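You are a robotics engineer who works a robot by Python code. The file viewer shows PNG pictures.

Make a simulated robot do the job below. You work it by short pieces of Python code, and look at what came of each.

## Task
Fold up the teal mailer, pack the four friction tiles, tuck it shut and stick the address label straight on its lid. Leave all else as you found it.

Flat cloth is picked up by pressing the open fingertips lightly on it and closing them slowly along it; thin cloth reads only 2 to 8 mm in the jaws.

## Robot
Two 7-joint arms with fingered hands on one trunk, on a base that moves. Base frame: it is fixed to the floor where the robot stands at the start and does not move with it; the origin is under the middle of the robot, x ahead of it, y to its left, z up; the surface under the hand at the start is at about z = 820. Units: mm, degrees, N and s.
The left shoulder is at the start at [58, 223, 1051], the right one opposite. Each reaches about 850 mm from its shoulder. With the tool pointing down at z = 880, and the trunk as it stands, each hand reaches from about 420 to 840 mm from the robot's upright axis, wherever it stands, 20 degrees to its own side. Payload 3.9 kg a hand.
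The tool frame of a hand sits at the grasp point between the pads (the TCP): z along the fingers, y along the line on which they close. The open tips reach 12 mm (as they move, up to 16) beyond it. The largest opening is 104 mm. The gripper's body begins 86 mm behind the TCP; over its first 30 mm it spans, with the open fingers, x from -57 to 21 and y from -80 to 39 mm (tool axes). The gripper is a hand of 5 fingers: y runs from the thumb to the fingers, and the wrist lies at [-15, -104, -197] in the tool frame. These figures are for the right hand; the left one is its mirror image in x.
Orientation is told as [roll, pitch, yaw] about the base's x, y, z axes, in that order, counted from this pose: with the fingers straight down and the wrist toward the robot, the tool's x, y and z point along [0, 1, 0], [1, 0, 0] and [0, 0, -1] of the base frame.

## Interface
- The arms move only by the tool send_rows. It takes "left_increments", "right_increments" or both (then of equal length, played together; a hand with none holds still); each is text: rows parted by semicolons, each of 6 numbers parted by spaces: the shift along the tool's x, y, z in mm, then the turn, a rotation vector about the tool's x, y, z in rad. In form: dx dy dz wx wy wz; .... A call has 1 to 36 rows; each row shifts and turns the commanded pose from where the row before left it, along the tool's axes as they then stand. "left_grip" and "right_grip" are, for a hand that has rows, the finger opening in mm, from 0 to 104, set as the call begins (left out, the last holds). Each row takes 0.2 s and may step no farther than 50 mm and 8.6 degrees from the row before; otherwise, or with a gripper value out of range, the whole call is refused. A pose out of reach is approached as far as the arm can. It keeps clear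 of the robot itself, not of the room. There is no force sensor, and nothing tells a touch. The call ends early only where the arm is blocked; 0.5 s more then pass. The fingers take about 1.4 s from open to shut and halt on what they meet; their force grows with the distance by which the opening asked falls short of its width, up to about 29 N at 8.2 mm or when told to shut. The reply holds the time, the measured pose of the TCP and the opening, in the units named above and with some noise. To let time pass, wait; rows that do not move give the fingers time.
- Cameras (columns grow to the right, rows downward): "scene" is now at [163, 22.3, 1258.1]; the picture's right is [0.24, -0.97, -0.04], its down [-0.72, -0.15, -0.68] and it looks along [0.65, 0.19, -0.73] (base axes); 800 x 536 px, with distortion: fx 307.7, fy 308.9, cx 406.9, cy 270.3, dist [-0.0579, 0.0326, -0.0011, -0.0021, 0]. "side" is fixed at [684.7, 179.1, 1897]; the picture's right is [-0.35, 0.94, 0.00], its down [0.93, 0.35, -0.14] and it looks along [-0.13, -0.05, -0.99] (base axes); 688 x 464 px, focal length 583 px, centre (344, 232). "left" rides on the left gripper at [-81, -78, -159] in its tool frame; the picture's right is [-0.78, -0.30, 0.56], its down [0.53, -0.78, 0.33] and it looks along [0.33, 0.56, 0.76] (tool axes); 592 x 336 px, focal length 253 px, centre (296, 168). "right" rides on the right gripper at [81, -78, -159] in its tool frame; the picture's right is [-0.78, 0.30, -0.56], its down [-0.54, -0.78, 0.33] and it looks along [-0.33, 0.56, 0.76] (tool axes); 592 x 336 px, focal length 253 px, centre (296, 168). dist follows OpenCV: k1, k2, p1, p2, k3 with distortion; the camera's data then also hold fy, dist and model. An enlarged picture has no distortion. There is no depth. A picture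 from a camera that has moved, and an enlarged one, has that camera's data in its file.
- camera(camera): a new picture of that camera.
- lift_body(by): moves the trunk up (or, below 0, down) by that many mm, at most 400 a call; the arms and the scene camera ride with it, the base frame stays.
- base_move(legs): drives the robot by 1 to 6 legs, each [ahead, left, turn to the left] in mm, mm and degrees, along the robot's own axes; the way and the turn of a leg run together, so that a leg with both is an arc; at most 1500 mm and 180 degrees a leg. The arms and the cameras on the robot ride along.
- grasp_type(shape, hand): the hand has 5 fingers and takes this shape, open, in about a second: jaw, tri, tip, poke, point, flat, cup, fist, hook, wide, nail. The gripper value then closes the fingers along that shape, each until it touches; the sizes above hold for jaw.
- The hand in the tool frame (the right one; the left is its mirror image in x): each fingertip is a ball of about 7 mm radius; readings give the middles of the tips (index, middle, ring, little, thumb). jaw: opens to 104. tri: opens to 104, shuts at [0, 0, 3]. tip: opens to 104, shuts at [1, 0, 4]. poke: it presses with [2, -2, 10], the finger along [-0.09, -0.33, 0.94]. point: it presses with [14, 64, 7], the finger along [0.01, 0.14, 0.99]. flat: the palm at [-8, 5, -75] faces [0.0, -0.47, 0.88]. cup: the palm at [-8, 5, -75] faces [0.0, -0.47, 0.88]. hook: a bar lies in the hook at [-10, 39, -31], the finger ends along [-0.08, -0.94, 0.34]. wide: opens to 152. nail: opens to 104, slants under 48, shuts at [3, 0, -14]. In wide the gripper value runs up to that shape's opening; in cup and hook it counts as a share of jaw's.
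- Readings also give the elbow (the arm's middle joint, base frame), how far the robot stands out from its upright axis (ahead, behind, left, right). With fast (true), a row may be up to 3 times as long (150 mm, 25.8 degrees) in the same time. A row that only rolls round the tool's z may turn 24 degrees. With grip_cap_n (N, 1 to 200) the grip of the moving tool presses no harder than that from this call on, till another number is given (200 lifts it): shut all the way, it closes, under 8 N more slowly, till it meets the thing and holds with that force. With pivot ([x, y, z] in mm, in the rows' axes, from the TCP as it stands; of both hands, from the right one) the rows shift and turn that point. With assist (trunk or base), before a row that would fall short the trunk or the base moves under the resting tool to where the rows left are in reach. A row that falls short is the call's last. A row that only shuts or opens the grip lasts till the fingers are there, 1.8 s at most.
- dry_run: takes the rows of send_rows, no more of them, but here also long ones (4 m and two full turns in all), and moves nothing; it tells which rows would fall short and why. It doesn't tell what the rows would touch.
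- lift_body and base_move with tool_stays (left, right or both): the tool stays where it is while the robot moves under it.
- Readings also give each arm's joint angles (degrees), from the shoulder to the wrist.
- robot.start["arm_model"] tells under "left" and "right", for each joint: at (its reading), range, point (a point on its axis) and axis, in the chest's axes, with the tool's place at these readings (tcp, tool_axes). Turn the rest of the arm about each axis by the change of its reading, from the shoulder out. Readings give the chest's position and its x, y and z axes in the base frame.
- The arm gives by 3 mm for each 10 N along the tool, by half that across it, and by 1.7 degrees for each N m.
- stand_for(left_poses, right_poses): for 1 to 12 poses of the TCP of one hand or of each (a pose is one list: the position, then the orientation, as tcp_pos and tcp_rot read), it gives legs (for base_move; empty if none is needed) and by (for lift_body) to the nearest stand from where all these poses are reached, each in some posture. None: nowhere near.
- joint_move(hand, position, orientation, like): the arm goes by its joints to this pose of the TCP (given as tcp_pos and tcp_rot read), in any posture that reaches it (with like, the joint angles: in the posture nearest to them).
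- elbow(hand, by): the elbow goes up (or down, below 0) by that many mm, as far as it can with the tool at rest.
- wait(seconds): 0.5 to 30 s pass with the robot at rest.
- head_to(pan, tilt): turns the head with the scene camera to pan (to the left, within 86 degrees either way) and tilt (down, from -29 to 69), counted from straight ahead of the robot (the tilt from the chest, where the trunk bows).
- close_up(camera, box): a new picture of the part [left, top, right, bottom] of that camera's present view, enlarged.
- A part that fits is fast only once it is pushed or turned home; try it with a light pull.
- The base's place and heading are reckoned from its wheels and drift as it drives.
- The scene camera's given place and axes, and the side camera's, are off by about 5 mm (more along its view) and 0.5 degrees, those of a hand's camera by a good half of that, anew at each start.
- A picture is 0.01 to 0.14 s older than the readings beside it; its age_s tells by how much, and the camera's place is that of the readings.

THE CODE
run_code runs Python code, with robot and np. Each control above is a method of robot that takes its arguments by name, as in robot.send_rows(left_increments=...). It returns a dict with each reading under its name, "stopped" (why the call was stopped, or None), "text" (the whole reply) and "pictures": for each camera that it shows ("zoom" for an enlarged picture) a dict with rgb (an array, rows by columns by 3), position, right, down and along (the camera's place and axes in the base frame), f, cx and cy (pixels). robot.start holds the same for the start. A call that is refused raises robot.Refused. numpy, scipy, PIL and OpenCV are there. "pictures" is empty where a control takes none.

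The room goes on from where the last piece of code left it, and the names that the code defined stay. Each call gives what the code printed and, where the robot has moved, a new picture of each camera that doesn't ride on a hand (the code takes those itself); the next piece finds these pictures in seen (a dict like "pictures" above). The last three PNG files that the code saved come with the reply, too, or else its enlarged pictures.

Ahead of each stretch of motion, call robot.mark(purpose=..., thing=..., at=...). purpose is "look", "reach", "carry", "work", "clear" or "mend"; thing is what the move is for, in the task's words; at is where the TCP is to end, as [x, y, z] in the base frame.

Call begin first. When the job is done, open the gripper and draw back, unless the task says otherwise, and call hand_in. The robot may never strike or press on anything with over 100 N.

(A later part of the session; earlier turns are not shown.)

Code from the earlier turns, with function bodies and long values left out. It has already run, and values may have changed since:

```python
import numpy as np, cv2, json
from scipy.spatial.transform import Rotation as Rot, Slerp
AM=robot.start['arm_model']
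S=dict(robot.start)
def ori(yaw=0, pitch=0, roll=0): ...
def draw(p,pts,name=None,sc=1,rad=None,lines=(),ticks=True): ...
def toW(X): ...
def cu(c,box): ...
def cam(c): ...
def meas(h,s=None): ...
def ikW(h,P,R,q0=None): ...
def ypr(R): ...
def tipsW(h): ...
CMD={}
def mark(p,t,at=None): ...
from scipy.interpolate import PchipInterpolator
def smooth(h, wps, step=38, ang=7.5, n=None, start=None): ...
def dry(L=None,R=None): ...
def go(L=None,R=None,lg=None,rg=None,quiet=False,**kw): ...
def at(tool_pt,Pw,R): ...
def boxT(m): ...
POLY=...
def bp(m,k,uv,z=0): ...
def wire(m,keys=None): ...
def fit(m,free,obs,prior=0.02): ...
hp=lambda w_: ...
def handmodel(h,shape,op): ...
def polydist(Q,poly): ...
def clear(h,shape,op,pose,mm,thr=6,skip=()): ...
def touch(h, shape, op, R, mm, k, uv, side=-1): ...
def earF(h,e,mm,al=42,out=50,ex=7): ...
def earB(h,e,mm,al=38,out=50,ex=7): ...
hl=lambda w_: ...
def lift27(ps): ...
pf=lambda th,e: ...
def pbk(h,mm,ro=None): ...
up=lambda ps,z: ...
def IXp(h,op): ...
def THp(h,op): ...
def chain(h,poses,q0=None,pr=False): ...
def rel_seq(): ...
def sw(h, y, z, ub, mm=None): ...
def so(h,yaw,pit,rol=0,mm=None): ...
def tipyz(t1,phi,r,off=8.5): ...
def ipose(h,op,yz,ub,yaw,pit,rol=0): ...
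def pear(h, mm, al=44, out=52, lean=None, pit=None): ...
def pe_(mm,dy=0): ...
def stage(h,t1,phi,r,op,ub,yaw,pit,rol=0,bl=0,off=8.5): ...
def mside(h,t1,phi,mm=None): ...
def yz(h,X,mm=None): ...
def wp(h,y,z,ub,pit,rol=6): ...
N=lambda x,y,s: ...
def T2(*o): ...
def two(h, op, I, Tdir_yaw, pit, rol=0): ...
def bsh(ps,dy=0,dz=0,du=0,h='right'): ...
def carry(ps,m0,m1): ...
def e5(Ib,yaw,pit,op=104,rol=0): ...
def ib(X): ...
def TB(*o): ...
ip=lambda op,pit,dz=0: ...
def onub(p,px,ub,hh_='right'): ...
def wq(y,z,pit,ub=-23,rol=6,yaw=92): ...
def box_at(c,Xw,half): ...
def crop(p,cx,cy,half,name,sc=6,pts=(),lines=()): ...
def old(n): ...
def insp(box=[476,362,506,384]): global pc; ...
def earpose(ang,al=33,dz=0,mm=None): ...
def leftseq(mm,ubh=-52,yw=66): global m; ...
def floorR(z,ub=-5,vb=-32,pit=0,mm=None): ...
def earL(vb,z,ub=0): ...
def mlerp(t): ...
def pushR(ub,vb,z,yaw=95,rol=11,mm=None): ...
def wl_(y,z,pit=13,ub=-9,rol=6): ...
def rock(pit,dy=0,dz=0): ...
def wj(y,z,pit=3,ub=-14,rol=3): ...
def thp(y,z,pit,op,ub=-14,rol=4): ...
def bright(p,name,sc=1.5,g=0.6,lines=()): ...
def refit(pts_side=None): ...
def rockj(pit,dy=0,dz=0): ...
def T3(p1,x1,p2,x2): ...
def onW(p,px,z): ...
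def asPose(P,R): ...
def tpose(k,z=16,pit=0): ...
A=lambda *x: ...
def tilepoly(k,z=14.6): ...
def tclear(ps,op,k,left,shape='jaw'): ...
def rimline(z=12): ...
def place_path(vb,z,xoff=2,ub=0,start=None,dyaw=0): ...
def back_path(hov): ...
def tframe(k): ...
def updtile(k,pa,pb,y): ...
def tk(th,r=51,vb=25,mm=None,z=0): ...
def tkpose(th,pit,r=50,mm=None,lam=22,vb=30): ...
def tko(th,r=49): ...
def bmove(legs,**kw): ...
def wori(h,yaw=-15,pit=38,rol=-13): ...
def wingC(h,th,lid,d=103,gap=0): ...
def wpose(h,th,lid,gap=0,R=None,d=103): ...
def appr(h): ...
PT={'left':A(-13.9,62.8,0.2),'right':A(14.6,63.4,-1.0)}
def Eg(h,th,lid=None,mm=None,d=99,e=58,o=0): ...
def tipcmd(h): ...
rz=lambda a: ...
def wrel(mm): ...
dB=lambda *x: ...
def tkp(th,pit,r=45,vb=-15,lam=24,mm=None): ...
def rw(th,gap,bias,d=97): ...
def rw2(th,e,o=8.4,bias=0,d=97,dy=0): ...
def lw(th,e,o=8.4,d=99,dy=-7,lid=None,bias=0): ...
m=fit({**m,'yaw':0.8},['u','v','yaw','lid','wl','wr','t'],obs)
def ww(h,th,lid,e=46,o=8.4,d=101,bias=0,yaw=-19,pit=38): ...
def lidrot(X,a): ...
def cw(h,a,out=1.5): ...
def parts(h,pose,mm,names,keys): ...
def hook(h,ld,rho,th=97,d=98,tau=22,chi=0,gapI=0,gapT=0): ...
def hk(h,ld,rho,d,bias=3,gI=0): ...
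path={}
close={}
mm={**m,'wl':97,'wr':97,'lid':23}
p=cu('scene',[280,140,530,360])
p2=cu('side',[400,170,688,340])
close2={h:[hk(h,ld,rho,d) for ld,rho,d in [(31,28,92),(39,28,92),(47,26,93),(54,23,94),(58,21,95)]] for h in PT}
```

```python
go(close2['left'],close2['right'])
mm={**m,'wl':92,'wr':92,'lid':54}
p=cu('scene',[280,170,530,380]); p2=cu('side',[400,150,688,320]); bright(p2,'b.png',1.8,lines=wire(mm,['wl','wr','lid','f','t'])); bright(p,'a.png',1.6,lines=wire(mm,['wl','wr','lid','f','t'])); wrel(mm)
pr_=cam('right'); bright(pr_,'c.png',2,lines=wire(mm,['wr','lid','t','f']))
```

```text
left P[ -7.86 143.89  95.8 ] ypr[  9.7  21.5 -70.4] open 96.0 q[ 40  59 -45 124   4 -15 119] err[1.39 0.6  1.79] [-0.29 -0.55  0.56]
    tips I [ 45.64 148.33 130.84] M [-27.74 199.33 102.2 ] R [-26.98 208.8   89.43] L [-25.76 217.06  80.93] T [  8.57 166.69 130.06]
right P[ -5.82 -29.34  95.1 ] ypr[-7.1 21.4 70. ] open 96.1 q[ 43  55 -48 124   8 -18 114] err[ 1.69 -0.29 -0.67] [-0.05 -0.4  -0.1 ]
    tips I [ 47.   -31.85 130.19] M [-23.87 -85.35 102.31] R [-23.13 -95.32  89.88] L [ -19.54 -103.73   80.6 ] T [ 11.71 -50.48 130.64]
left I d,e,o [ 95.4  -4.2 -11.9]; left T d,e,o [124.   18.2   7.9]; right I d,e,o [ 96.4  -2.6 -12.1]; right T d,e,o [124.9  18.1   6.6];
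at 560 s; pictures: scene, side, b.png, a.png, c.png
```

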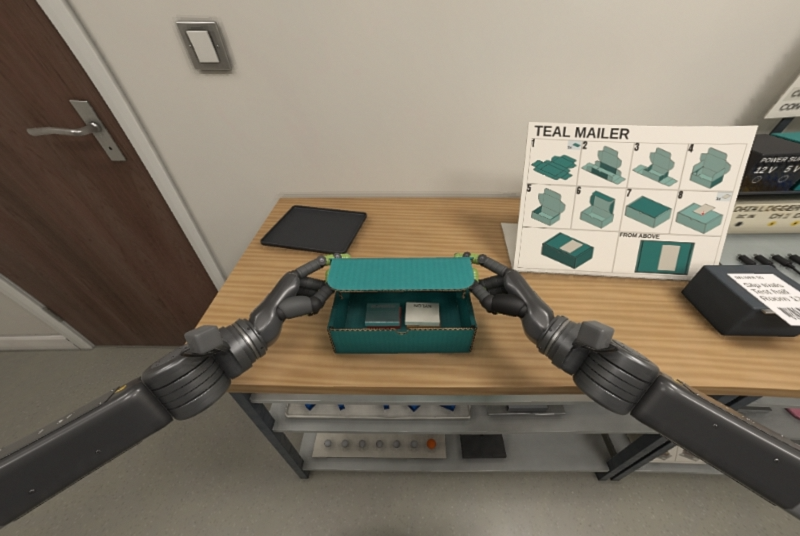

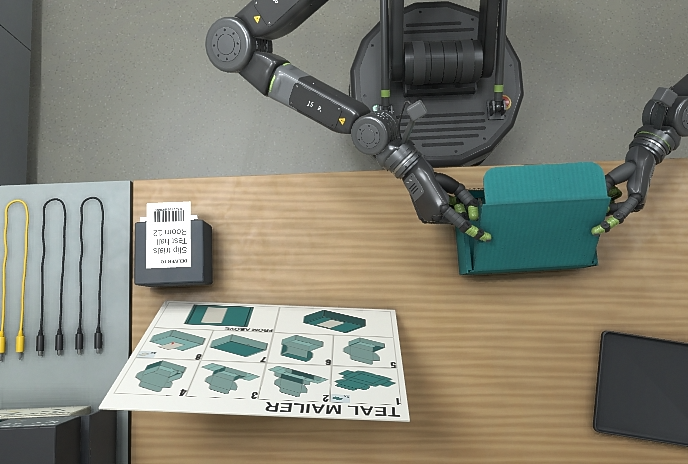

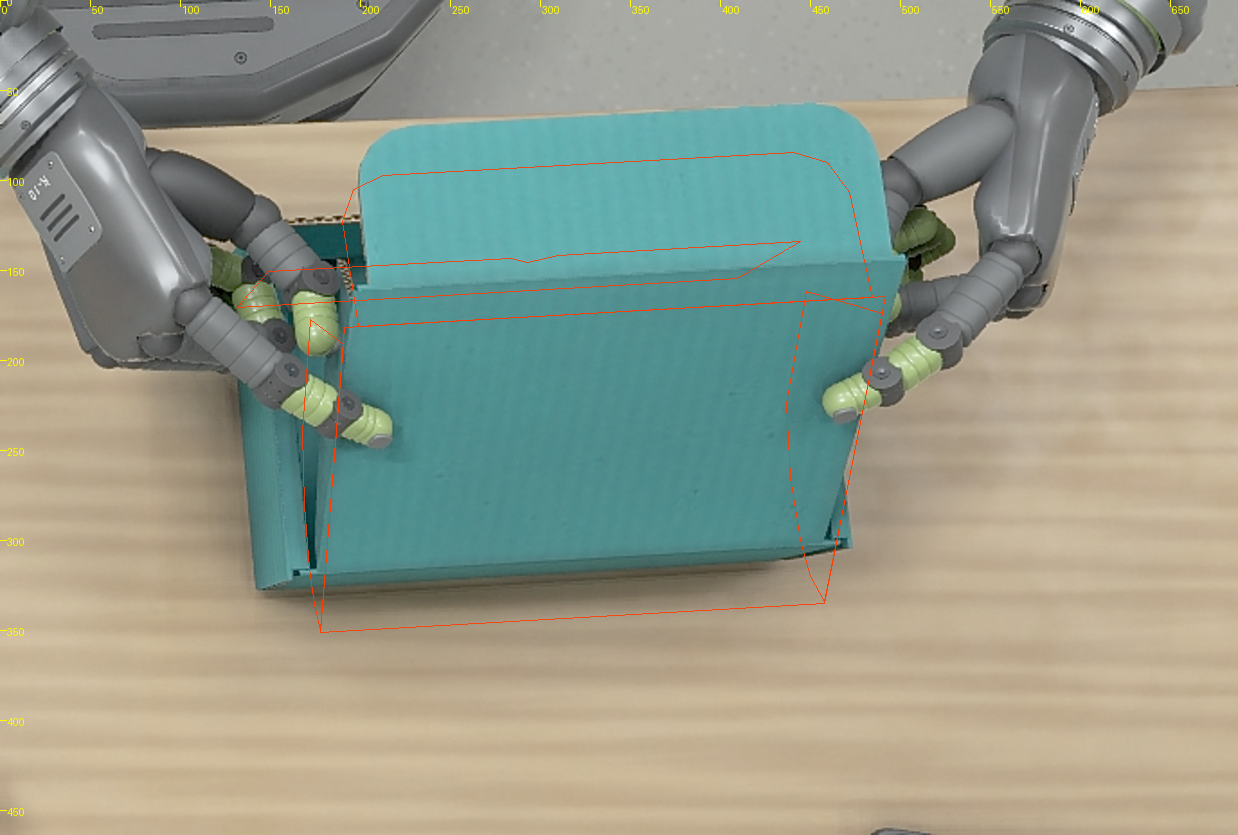

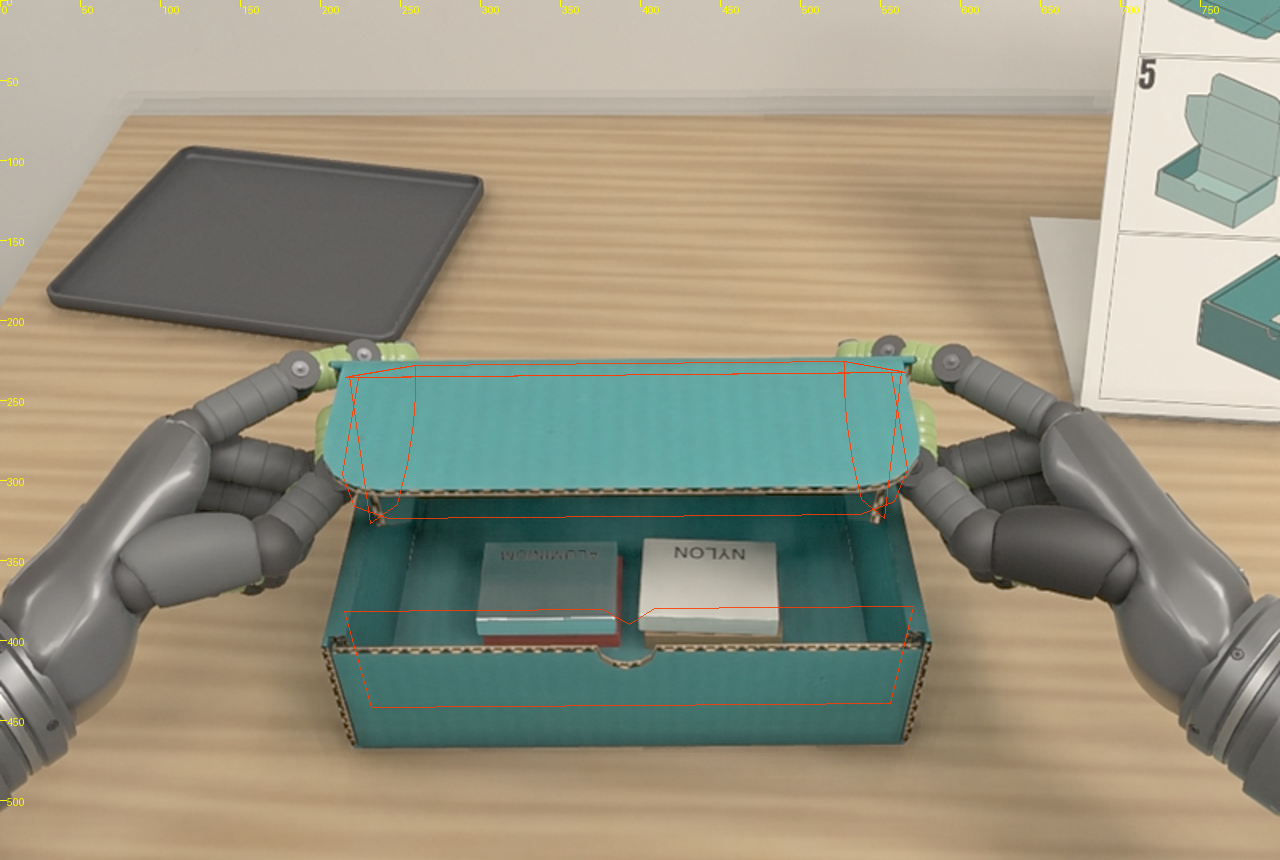

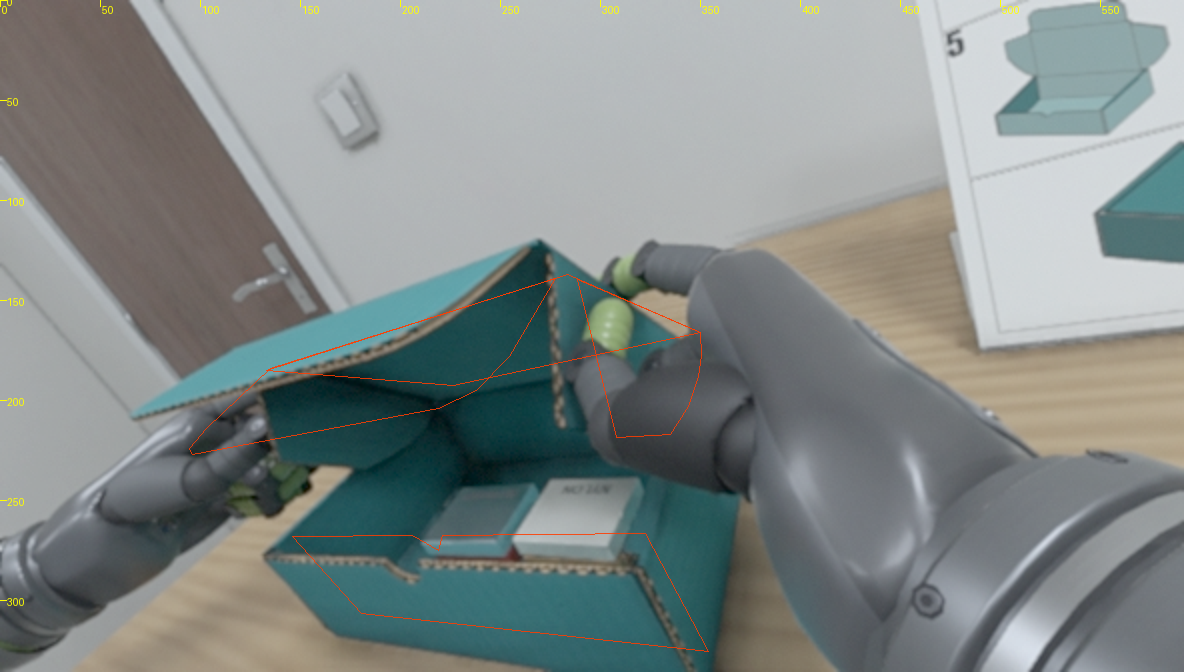

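```python
obs=[(p,'lid',(279,-102),A(915,358)/1.6),(p,'lid',(279,102),A(330,363)/1.6),(p,'f',(-139,-110),A(921,645)/1.6),(p,'f',(-139,110),A(337,649)/1.6),(p,'base',(-72,112.5),A(355,746)/1.6),(p,'base',(-72,-112.5),A(905,742)/1.6),(p,'t',(340,-79),A(860,489)/1.6),(p,'t',(340,79),A(385,493)/1.6),(p,'wl',(252,160),A(382,521)/1.6),(p,'wr',(252,-160),A(876,519)/1.6),
(p2,'lid',(279,102),A(903,256)/1.8),(p2,'lid',(279,-102),A(355,287)/1.8),(p2,'t',(340,-79),A(408,126)/1.8),(p2,'t',(340,79),A(826,103)/1.8),(p2,'base',(72,-112.5),A(256,590)/1.8),(p2,'lid',(140,-102),A(317,573)/1.8),(p2,'lid',(140,102),A(830,545)/1.8),
(pr_,'lid',(279,-102),A(538,241)/2),(pr_,'wr',(252,-160),A(561,427)/2),(pr_,'f',(-139,110),A(270,556)/2),(pr_,'f',(-139,-110),A(635,571)/2)]
m=fit({**m,'lid':43,'u':22,'wl':95,'wr':95},['u','v','yaw','b','lid','wl','wr','t'],obs); wrel(m)
T=boxT(m)['lid']
for h in PT: print((tipsW(h)[0]-T[:3,3])@T[:3,:3]-[140,0,0])
```

```text
{'u': 28.3, 'v': 58.4, 'yaw': 0.9, 'b': 94.1, 'lid': 39.6, 'wl': 102.8, 'wr': 99.1, 't': 48.2} res [0.32 0.33 0.86 1.11 1.3  1.67 3.9  5.06 1.1  1.21 2.14 1.91 3.55 2.78 2.54 0.75 4.83 2.12 2.3  4.95 3.17]
left I d,e,o [ 78.3  -4.9 -13.8]; left T d,e,o [103.1  17.3  10.7]; right I d,e,o [ 78.8  -4.5 -12.3]; right T d,e,o [103.7  17.8   9.5]; 
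[78.26 89.65 -7.86]
[ 78.81 -90.53  -6.35]
at 560 s; pictures: none, as the robot has not moved
```

```python
def lidpt(ld,d,vb,o=8.4,mm=None): return bp({**(mm or m),'lid':ld},'lid',(140+d,vb),-o)
def tuckpt(ld,th,r,vb,o=8.4,mm=None): return bp({**(mm or m),'lid':ld,'t':th},'t',(279+r,vb),-o)
m.update(wl=91,wr=91); ldA=m['lid']+11
A1={h:[(CMD[h][0]+dB(-3,s*1.5,-6),CMD[h][1]),(CMD[h][0]+dB(-7,s*3,-13),CMD[h][1])] for h,s in (('left',1),('right',-1))}
RLs=ori(m['yaw']-55,3,-12); stop=at(PT['left'],lidpt(ldA,58,18),RLs)
a0=A1['left'][-1]; Rm=Slerp([0,1],Rot.from_matrix([a0[1],RLs]))
wl=[(a0[0]+dB(6,10,12),a0[1]),at(PT['left'],lidpt(ldA,70,100,o=42),Rm(0.35).as_matrix()),at(PT['left'],lidpt(ldA,60,45,o=32),Rm(0.8).as_matrix()),at(PT['left'],lidpt(ldA,58,18,o=16),RLs),stop]
L=smooth('left',wl,start=a0); mm={**m,'lid':ldA}
print([clear('left','point',0,x,mm,thr=6) for x in L])
print(dry(A1['left']+L,A1['right'])[:100])
for ya,pi,ro in [(35,35,8),(50,32,0),(55,25,-5),(60,35,-10)]:
    R=ori(m['yaw']+ya,pi,ro); print(ya,pi,ro)
    sq=[(ldA,48),(ldA+1,75),(ldA+2,103),(ldA+16,103)]
    ps=[at(PT['right'],tuckpt(ld,th,42,-5),R) for ld,th in sq]
    print('  ',[clear('right','point',0,x,{**m,'lid':ld,'t':th},thr=6) for x,(ld,th) in zip(ps,sq)]); print('  ',[q.round() for q,e in chain('right',ps,q0=[85,60,-80,125,20,-40,70])])
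```

```text
['wl:T6(z-27)', '', '', '', '', '', '', '', '', '', '', 'lid:T1(z-27)']
every row is in reach
left fingertips at the last pose, as now bent (base frame): [[446.0, 464.0, 92
35 35 8
   ['t:I-0', 't:I-0', 't:I-0', 'f:I-0 t:I-0']
   [array([ 85.,  55., -80., 144.,  21., -51.,  74.]), array([ 81.,  55., -82., 142.,  16., -49.,  75.]), array([ 78.,  54., -82., 139.,  13., -46.,  74.]), array([ 72.,  54., -84., 138.,   4., -44.,  76.])]
50 32 0
   ['t:I-0', 't:I-0', 't:I-0', 'f:I-0 t:L-3(z-45)']
   [array([ 95.,  58., -87., 138.,  38., -36.,  55.]), array([ 91.,  58., -87., 137.,  33., -35.,  56.]), array([ 89.,  57., -88., 134.,  31., -32.,  55.]), array([ 81.,  57., -87., 133.,  22., -31.,  57.])]
55 25 -5
   ['t:I-0', 't:I-0', 't:I-0', 'f:I-0 lid:L1(z-61) t:L-6(z-45)']
   [array([101.,  56., -86., 135.,  55., -42.,  41.]), array([ 98.,  56., -87., 135.,  50., -40.,  42.]), array([ 95.,  55., -88., 132.,  48., -38.,  41.]), array([ 89.,  55., -89., 132.,  39., -36.,  43.])]
60 35 -10
   ['t:M-5(z-30)', 't:I-0', 't:L-3(z-45)', 'f:I-0 lid:L6(z-66) t:L-7(z-45)']
   [array([ 96.,  60., -90., 137.,  32., -30.,  50.]), array([ 92.,  59., -90., 136.,  27., -28.,  51.]), array([ 89.,  58., -90., 132.,  24., -26.,  51.]), array([ 80.,  58., -89., 132.,  16., -25.,  53.])]
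at 560 s; pictures: scene, side
```

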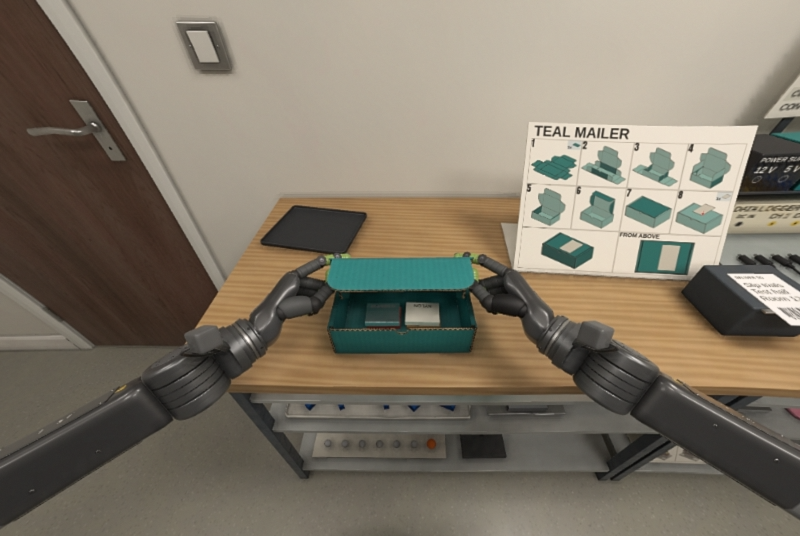

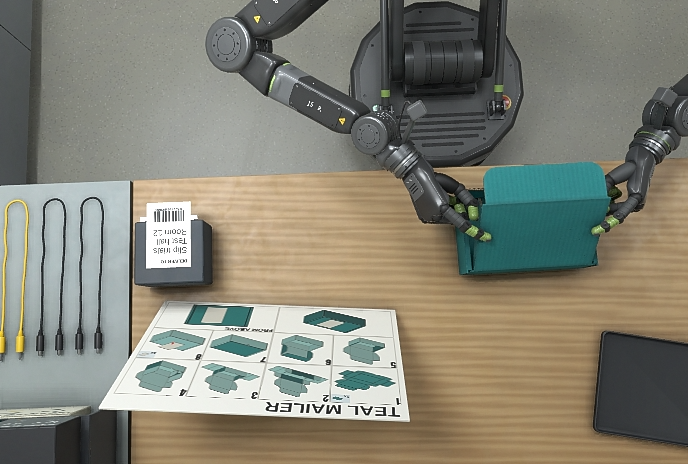

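```python
print(m)
print(PT)
p1=cu('scene',[280,170,530,380]); p2=cu('side',[400,150,688,320])
```

```text
{'u': 28.3, 'v': 58.4, 'w': 1, 'yaw': 0.9, 'pit': 0, 'rol': 0, 'f': 87.7, 'b': 94.1, 'efl': 90.0, 'efr': 87.8, 'ebl': 86.4, 'ebr': 90, 'l1': 90, 'l2': 85, 'l3': 95, 'r1': 90, 'r2': 85, 'r3': 95, 'lid': 39.6, 'wl': 91, 'wr': 91, 't': 48.2}
{'left': array([-13.9,  62.8,   0.2]), 'right': array([14.6, 63.4, -1. ])}
at 560 s; pictures: 1017_zoom.png, 1018_zoom.png
```

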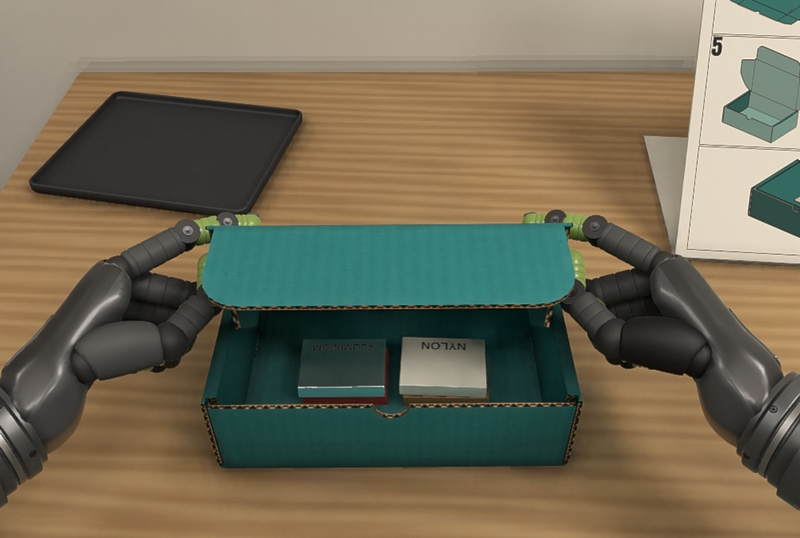

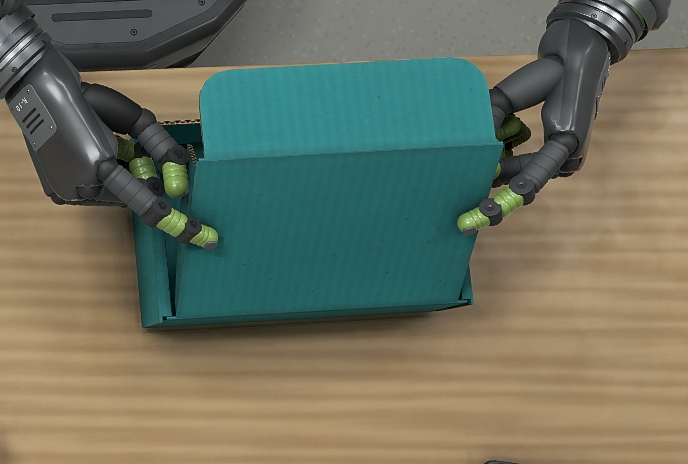

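```python
def ypr_(R): return ypr(R)
for h in ('left','right'):
    print(h,'CMD tip',ib(tipcmd(h)),'tips',[ib(x) for x in tipsW(h)])
    for P,R in A1[h]: print('  A1',P.round(1),ypr(R),ib(P+R@PT[h]))
for P,R in L: print(' L',P.round(1),ypr(R),ib(P+R@PT['left']), clear('left','point',0,(P,R),{**m,'lid':ldA}))
print(ldA, stop)
print(POLY['t'],POLY['lid'],POLY['wl'],POLY['f'])
print(S['left_joint angles'],S['right_joint angles'])
```

```text
left CMD tip [ 17.9  88.2 128.6] tips [array([ 18.8,  89.7, 130.8]), array([-53.8, 141.8, 102.2]), array([-52.9, 151.3,  89.4]), array([-51.6, 159.5,  80.9]), array([-18. , 108.6, 130.1])]
  A1 [-12.3 144.7  88. ] [  9.  21. -70.] [ 14.9  89.7 122.6]
  A1 [-16.3 146.2  81. ] [  9.  21. -70.] [ 10.9  91.2 115.6]
right CMD tip [ 17.  -90.3 131.6] tips [array([ 17.3, -90.5, 130.2]), array([ -54.4, -142.9,  102.3]), array([ -53.8, -152.9,   89.9]), array([ -50.4, -161.4,   80.6]), array([ -18.3, -108.6,  130.6])]
  A1 [-10.5 -30.6  89.8] [-7. 21. 70.] [ 14.  -91.8 125.6]
  A1 [-14.5 -32.2  82.8] [-7. 21. 70.] [ 10.  -93.3 118.6]
 L [ -9.6 157.5  93.9] [  8.38  21.15 -69.42] [ 17.8 101.6 128.7] wl:T6(z-27)
 L [ -2.1 168.7 101.9] [  1.77  22.31 -63.27] [ 24.9 105.2 137.1] 
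 L [  3.7 177.2 107. ] [ -4.98  22.81 -56.98] [ 29.6 106.  142. ] 
 L [  8.6 181.9 109.8] [-11.75  22.61 -50.66] [ 32.8 103.3 143.7] 
 L [ 13.3 182.3 110.9] [-18.44  21.73 -44.43] [ 35.3  96.5 143. ] 
 L [ 18.2 178.9 111.6] [-24.93  20.2  -38.4 ] [ 37.4  86.3 141.2] 
 L [ 22.8 172.8 112.1] [-31.14  18.05 -32.66] [ 38.7  74.  138.6] 
 L [ 26.6 165.3 112.5] [-37.03  15.35 -27.26] [ 38.8  60.8 135.1] 
 L [ 29.2 157.4 112.7] [-42.55  12.14 -22.25] [ 37.3  48.1 130.8] 
 L [ 30.5 147.4 112.4] [-47.71   8.49 -17.62] [ 34.3  34.  125.6] 
 L [ 31.3 136.7 110.6] [-52.52   4.46 -13.37] [ 30.6  20.1 118.5] 
 L [ 27.  135.5 103.2] [-54.1   3.  -12. ] [ 24.7  18.  109.2] lid:T1(z-27)
50.6 (array([ 27.03, 135.47, 103.22]), array([[ 0.8 ,  0.59, -0.14],
       [ 0.56, -0.81, -0.16],
       [-0.21,  0.05, -0.98]]))
[(279, -97), (322, -97), (335, -91), (340, -79), (340, 79), (335, 91), (322, 97), (279, 97)] [(140, -102), (279, -102), (279, 102), (140, 102)] [(141, 102), (144, 116), (153, 129), (173, 146), (200, 160), (252, 160), (272, 102)] [(-72, -110), (-139, -110), (-139, -10), (-129, 0), (-139, 10), (-139, 110), (-72, 110)]
[40.1, 59.3, -45.3, 124.3, 4.0, -14.7, 119.2] [43.4, 54.9, -48.2, 123.9, 8.1, -17.8, 113.6]
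at 560 s; pictures: none, as the robot has not moved
```

```python
mark('work','lid of the teal mailer',A1['left'][-1][0])
r=go(A1['left'],A1['right'])
for h in ('left','right'): print(h,'CMD tip',ib(tipcmd(h)),'tips',[ib(x) for x in tipsW(h)])
p1=cu('scene',[280,170,530,380]); p2=cu('side',[400,150,688,320])
mm={**m,'lid':ldA}
draw(p1,[],'a1.png',lines=wire(mm,['f','lid','t','b']));draw(p2,[],'a2.png',sc=1.3,lines=wire(mm,['f','lid','t','b']))
```

```text
left P[-17.52 145.67  82.4 ] ypr[  9.4  21.5 -70.4] open 0.0 q[ 36  59 -43 124   2 -13 119] err[-1.23 -0.51  1.39] [-0.29 -0.55  0.26]
    tips I [ 36.   149.84 117.44] M [-37.12 201.22  88.8 ] R [-36.3  210.69  76.03] L [-35.04 218.93  67.53] T [ -1.42 167.49 117.6 ]
right P[-13.89 -32.02  82.8 ] ypr[-7.1 21.4 70.1] open 0.1 q[ 39  55 -46 124   6 -16 114] err[0.57 0.14 0.03] [ 0.04 -0.41 -0.06]
    tips I [ 38.98 -33.21 117.1 ] M [-31.91 -88.06  89.92] R [-31.16 -98.    77.47] L [ -27.56 -106.4    68.18] T [  2.58 -53.64 118.14]
left CMD tip [ 10.9  91.2 115.6] tips [array([  9.1,  91.3, 117.4]), array([-63.2, 143.8,  88.8]), array([-62.2, 153.3,  76. ]), array([-60.8, 161.5,  67.5]), array([-28. , 109.5, 117.6])]
right CMD tip [ 10.  -93.3 118.6] tips [array([  9.2, -91.8, 117.1]), array([ -62.5, -145.5,   89.9]), array([ -61.9, -155.4,   77.5]), array([ -58.4, -163.9,   68.2]), array([ -27.5, -111.6,  118.1])]
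at 561 s; pictures: scene, side, a1.png, a2.png
```

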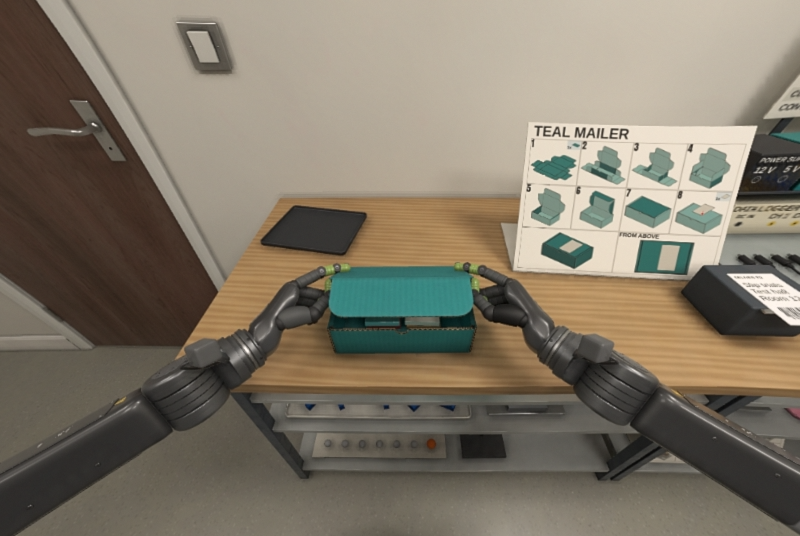

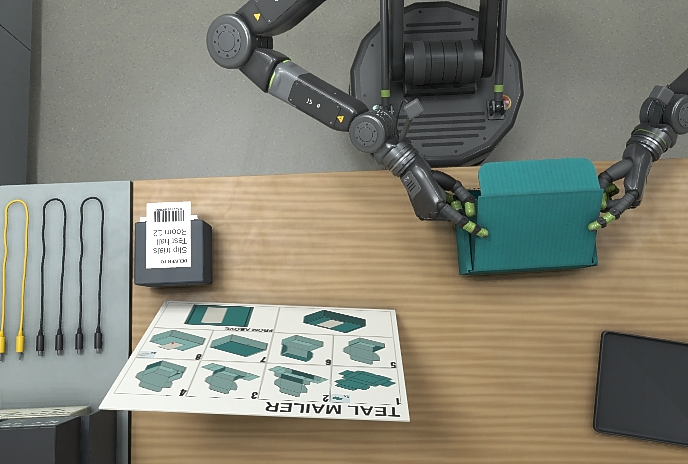

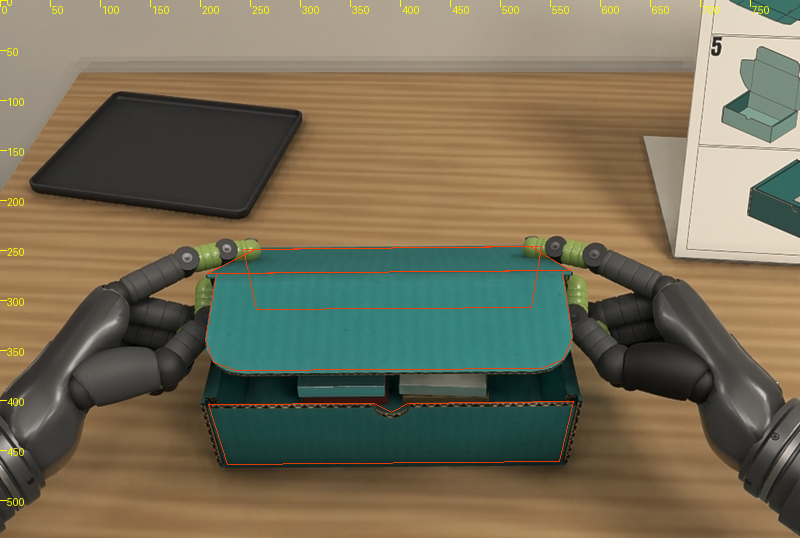

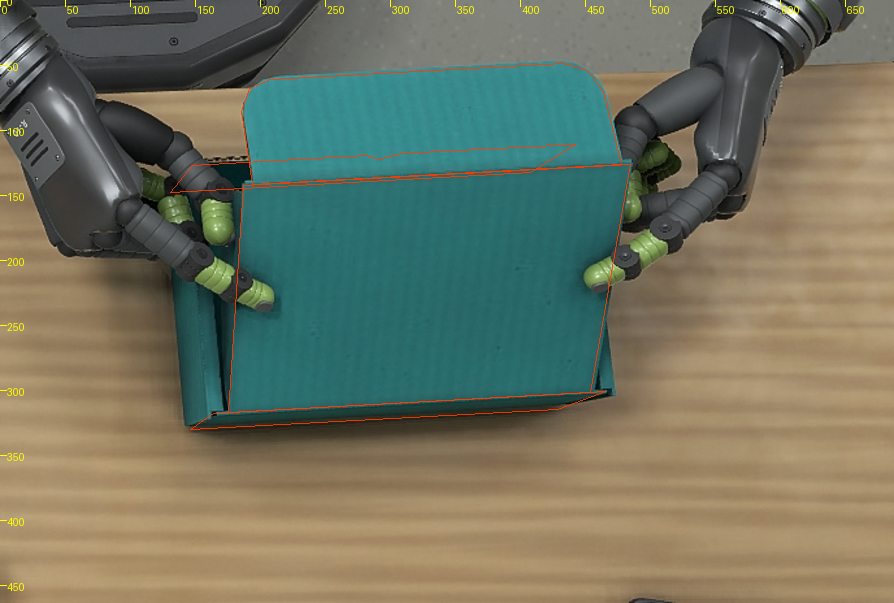

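```python
m['lid']=ldA+0.5
for yw,pi,ro in [(-55,3,-12),(-62,0,-12),(-65,0,-12),(-65,-3,-14),(-70,0,-15),(-60,-5,-12)]:
    R_=ori(m['yaw']+yw,pi,ro); out=[]
    for ld in (m['lid'],m['lid']+8,m['lid']+16):
        ps=at(PT['left'],lidpt(ld,60,18),R_)
        q,e=ikW('left',ps[0],ps[1],np.array(S['left_joint angles']))
        out.append((clear('left','point',0,ps,{**m,'lid':ld},thr=8),q.round().tolist(),round(e,1)))
    print(yw,pi,ro,out)
```

```text
-55 3 -12 [('lid:I1', [113.0, 43.0, -100.0, 92.0, -62.0, 51.0, 171.0], np.float64(0.1)), ('lid:I1', [123.0, 41.0, -114.0, 94.0, -52.0, 43.0, 166.0], np.float64(0.0)), ('lid:I1', [123.0, 41.0, -116.0, 95.0, -52.0, 42.0, 166.0], np.float64(0.1))]
-62 0 -12 [('lid:I1', [114.0, 39.0, -100.0, 84.0, -55.0, 58.0, 160.0], np.float64(0.1)), ('lid:I1', [113.0, 39.0, -101.0, 86.0, -56.0, 57.0, 161.0], np.float64(0.1)), ('lid:I1', [116.0, 39.0, -106.0, 87.0, -53.0, 54.0, 159.0], np.float64(0.1))]
-65 0 -12 [('lid:I1', [114.0, 37.0, -102.0, 81.0, -52.0, 59.0, 155.0], np.float64(0.1)), ('lid:I1', [116.0, 38.0, -105.0, 83.0, -51.0, 57.0, 154.0], np.float64(0.0)), ('lid:I1', [112.0, 39.0, -101.0, 85.0, -55.0, 58.0, 157.0], np.float64(0.1))]
-65 -3 -14 [('lid:I1', [109.0, 36.0, -92.0, 78.0, -59.0, 68.0, 159.0], np.float64(0.0)), ('lid:I1', [110.0, 36.0, -96.0, 80.0, -57.0, 65.0, 159.0], np.float64(0.1)), ('lid:I1', [112.0, 37.0, -99.0, 82.0, -55.0, 63.0, 158.0], np.float64(0.0))]
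-70 0 -15 [('lid:I1', [106.0, 35.0, -90.0, 74.0, -55.0, 70.0, 151.0], np.float64(0.0)), ('lid:I1', [105.0, 36.0, -90.0, 76.0, -56.0, 69.0, 151.0], np.float64(0.0)), ('lid:I1', [106.0, 36.0, -92.0, 77.0, -55.0, 67.0, 151.0], np.float64(0.0))]
-60 -5 -12 [('lid:I1', [118.0, 36.0, -105.0, 83.0, -55.0, 60.0, 164.0], np.float64(0.1)), ('lid:I1', [119.0, 36.0, -107.0, 85.0, -54.0, 58.0, 164.0], np.float64(0.0)), ('lid:I1', [121.0, 36.0, -111.0, 86.0, -52.0, 55.0, 163.0], np.float64(0.0))]
at 561 s; pictures: none, as the robot has not moved
```

```python
def clear2(h,shape,op,pose,mm,thr=8,skip=()):
    nm,C,r=handmodel(h,shape,op); X=C@pose[1].T+pose[0]; out=[]; nm=np.array(nm)
    for k,T in boxT(mm).items():
        if k in skip: continue
        Q=(X-T[:3,3])@T[:3,:3]; dd=polydist(Q,POLY[k])-r-1.35
        for n_ in dict.fromkeys(nm):
            s_=np.where(nm==n_)[0]; i=s_[dd[s_].argmin()]
            if dd[i]<thr: out.append(f"{k}:{n_}{dd[i]:.0f}"+(f"(z{C[i][2]:.0f})" if (n_=='I' and C[i][2]<-3) else ''))
    dd=X[:,2]-r; dd[X[:,0]<-106-r]=99; i=dd.argmin()
    if dd[i]<thr: out.append(f"table:{nm[i]}{dd[i]:.0f}")
    return ' '.join(out)
print(AM['left']['range'])
RLs=ori(m['yaw']-60,0,-12); ld=m['lid']
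def nrm(ld): return (lidpt(ld,60,0,o=9.4)-lidpt(ld,60,0,o=8.4))
P0,R0=CMD['left']; t0=tipcmd('left')
sl=Slerp([0,1],Rot.from_matrix([R0,RLs]))
# interpolate on the fingertip
key=[(0,t0),(0.06,t0+dB(5,10,11)),(0.3,lidpt(ld,76,104,o=40)),(0.6,lidpt(ld,68,70,o=40)),(0.9,lidpt(ld,61,26,o=24)),(1.0,lidpt(ld,60,18,o=10.5))]
ft=PchipInterpolator([k[0] for k in key],np.array([k[1] for k in key]))
ss=np.r_[0.04,np.linspace(0.12,0.96,11),1.0]
L=[at(PT['left'],ft(s_),sl(np.clip((s_-0.03)/0.95,0,1)).as_matrix()) for s_ in ss]
for (P,R),(q,e) in zip(L,chain('left',L)): print(P.round(),ypr(R).round(),ib(P+R@PT['left']),q.round(),round(e,1),clear2('left','point',0,(P,R),m))
print(dry(L))
```

```text
[[-66.0, 170.0], [-23.0, 147.0], [-147.0, 147.0], [2.0, 144.0], [-164.0, 164.0], [-115.0, 115.0], [-172.0, 172.0]]
[-13. 155.  89.] [  8.  21. -69.] [ 14.5  99.2 123.7] [ 40.  62. -46. 123.   5. -11. 119.] 0.0 lid:I7(z-6) lid:T8 wl:I7(z-6) wl:T3
[ -7. 166.  98.] [  2.  22. -64.] [ 19.5 102.5 133.5] [ 59.  68. -64. 120.  12.  -6. 117.] 0.0 
[ -2. 175. 106.] [ -5.  23. -58.] [ 23.8 103.7 141.3] [ 88.  70. -92. 117.  13.   1. 120.] 0.0 
[  3. 182. 111.] [-12.  23. -52.] [ 27.2 104.  145. ] [ 110.   68. -113.  113.    6.    8.  128.] 0.0 
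[  8. 186. 112.] [-18.  22. -46.] [ 29.9 100.7 144.7] [ 121.   64. -124.  109.    1.   14.  133.] 0.0 
[ 13. 183. 114.] [-25.  20. -40.] [ 32.3  90.9 143.6] [ 127.   59. -130.  106.   -3.   18.  136.] 0.0 
[ 18. 177. 115.] [-31.  18. -35.] [ 33.8  78.4 141.9] [ 131.   54. -133.  102.   -5.   23.  138.] 0.0 
[ 22. 171. 116.] [-37.  16. -30.] [ 34.1  66.8 139.8] [ 133.   49. -135.   99.   -8.   27.  139.] 0.0 
[ 26. 163. 117.] [-43.  13. -25.] [ 33.5  53.8 136.4] [ 135.   44. -137.   95.  -10.   31.  139.] 0.0 
[ 29. 154. 117.] [-48.   9. -20.] [ 32.6  40.2 131.4] [ 136.   39. -138.   92.  -12.   35.  140.] 0.0 
[ 33. 145. 116.] [-53.   5. -16.] [ 31.2  28.6 125.3] [ 137.   33. -138.   88.  -14.   39.  139.] 0.0 
[ 34. 140. 113.] [-58.   1. -13.] [ 27.3  20.8 116.9] [ 137.   29. -139.   85.  -16.   43.  139.] 0.0 
[ 31. 138. 109.] [-59.   0. -12.] [ 23.9  18.  111.7] [ 137.   28. -139.   86.  -16.   43.  139.] 0.0 lid:I3 lid:T8
every row is in reach
left fingertips at the last pose, as now bent (base frame): [[445.0, 464.0, 932.0], [410.0, 533.0, 983.0], [417.0, 548.0, 984.0], [424.0, 558.0, 987.0], [421.0, 484.0, 959.0]]
at 561 s; pictures: scene, side
```

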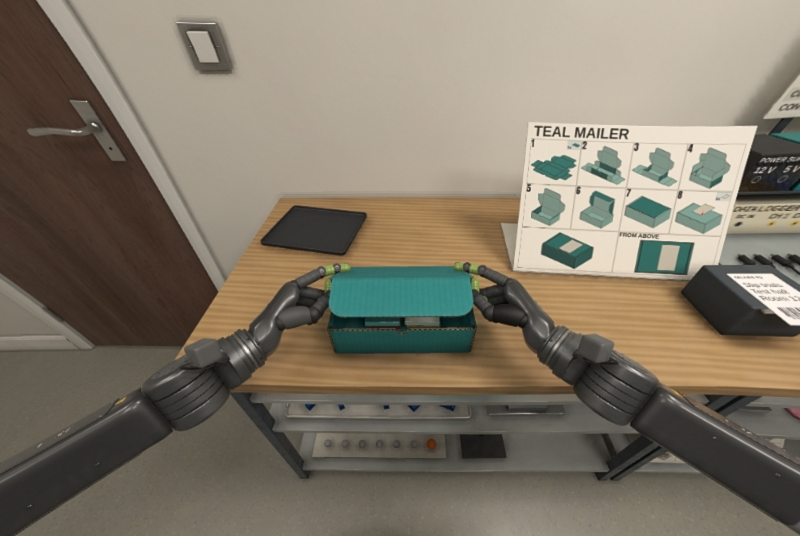

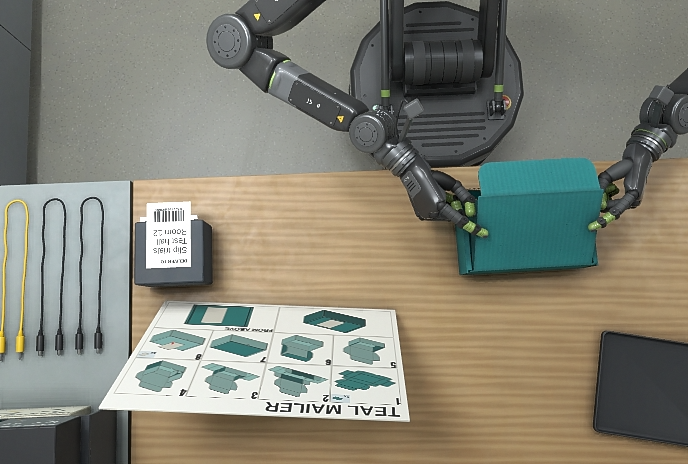

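```python
mark('reach','lid of the teal mailer',L[-1][0])
r=go(L)
for h in ('left','right'): print(h,'CMD tip',ib(tipcmd(h)),'tips',[ib(x) for x in tipsW(h)])
p1=cu('scene',[280,170,530,380]); p2=cu('side',[400,150,688,320]); p3=cam('left')
draw(p1,[],'a1.png',lines=wire(m,['f','lid','t','b']));draw(p2,[],'a2.png',sc=1.3,lines=wire(m,['f','lid','t','b']));draw(p3,[],'a3.png',sc=1.5,lines=wire(m,['f','lid','t','b']))
```

```text
left P[ 32.29 137.21 109.1 ] ypr[-59.1   0.5 -11.9] open 95.8 q[ 136   30 -136   87  -22   43  142] err[ 0.97 -0.46  0.1 ] [-0.38 -0.34  0.  ]
    tips I [ 53.51  77.09 112.11] M [ 47.24 155.1  163.57] R [ 59.41 165.31 164.74] L [ 69.07 171.93 166.87] T [ 37.81 104.68 138.87]
left CMD tip [ 23.9  18.  111.7] tips [array([ 25.5,  18.3, 112.1]), array([ 20.5,  96.4, 163.6]), array([ 32.8, 106.4, 164.7]), array([ 42.6, 112.9, 166.9]), array([ 10.2,  46.1, 138.9])]
right CMD tip [ 10.  -93.3 118.6] tips [array([ 12.7, -92.4, 115.8]), array([ -60.4, -145.2,   87.6]), array([ -59.8, -155.1,   75.1]), array([ -56.3, -163.6,   65.8]), array([ -25.4, -111. ,  115.6])]
at 564 s; pictures: scene, side, a1.png, a2.png, a3.png
```

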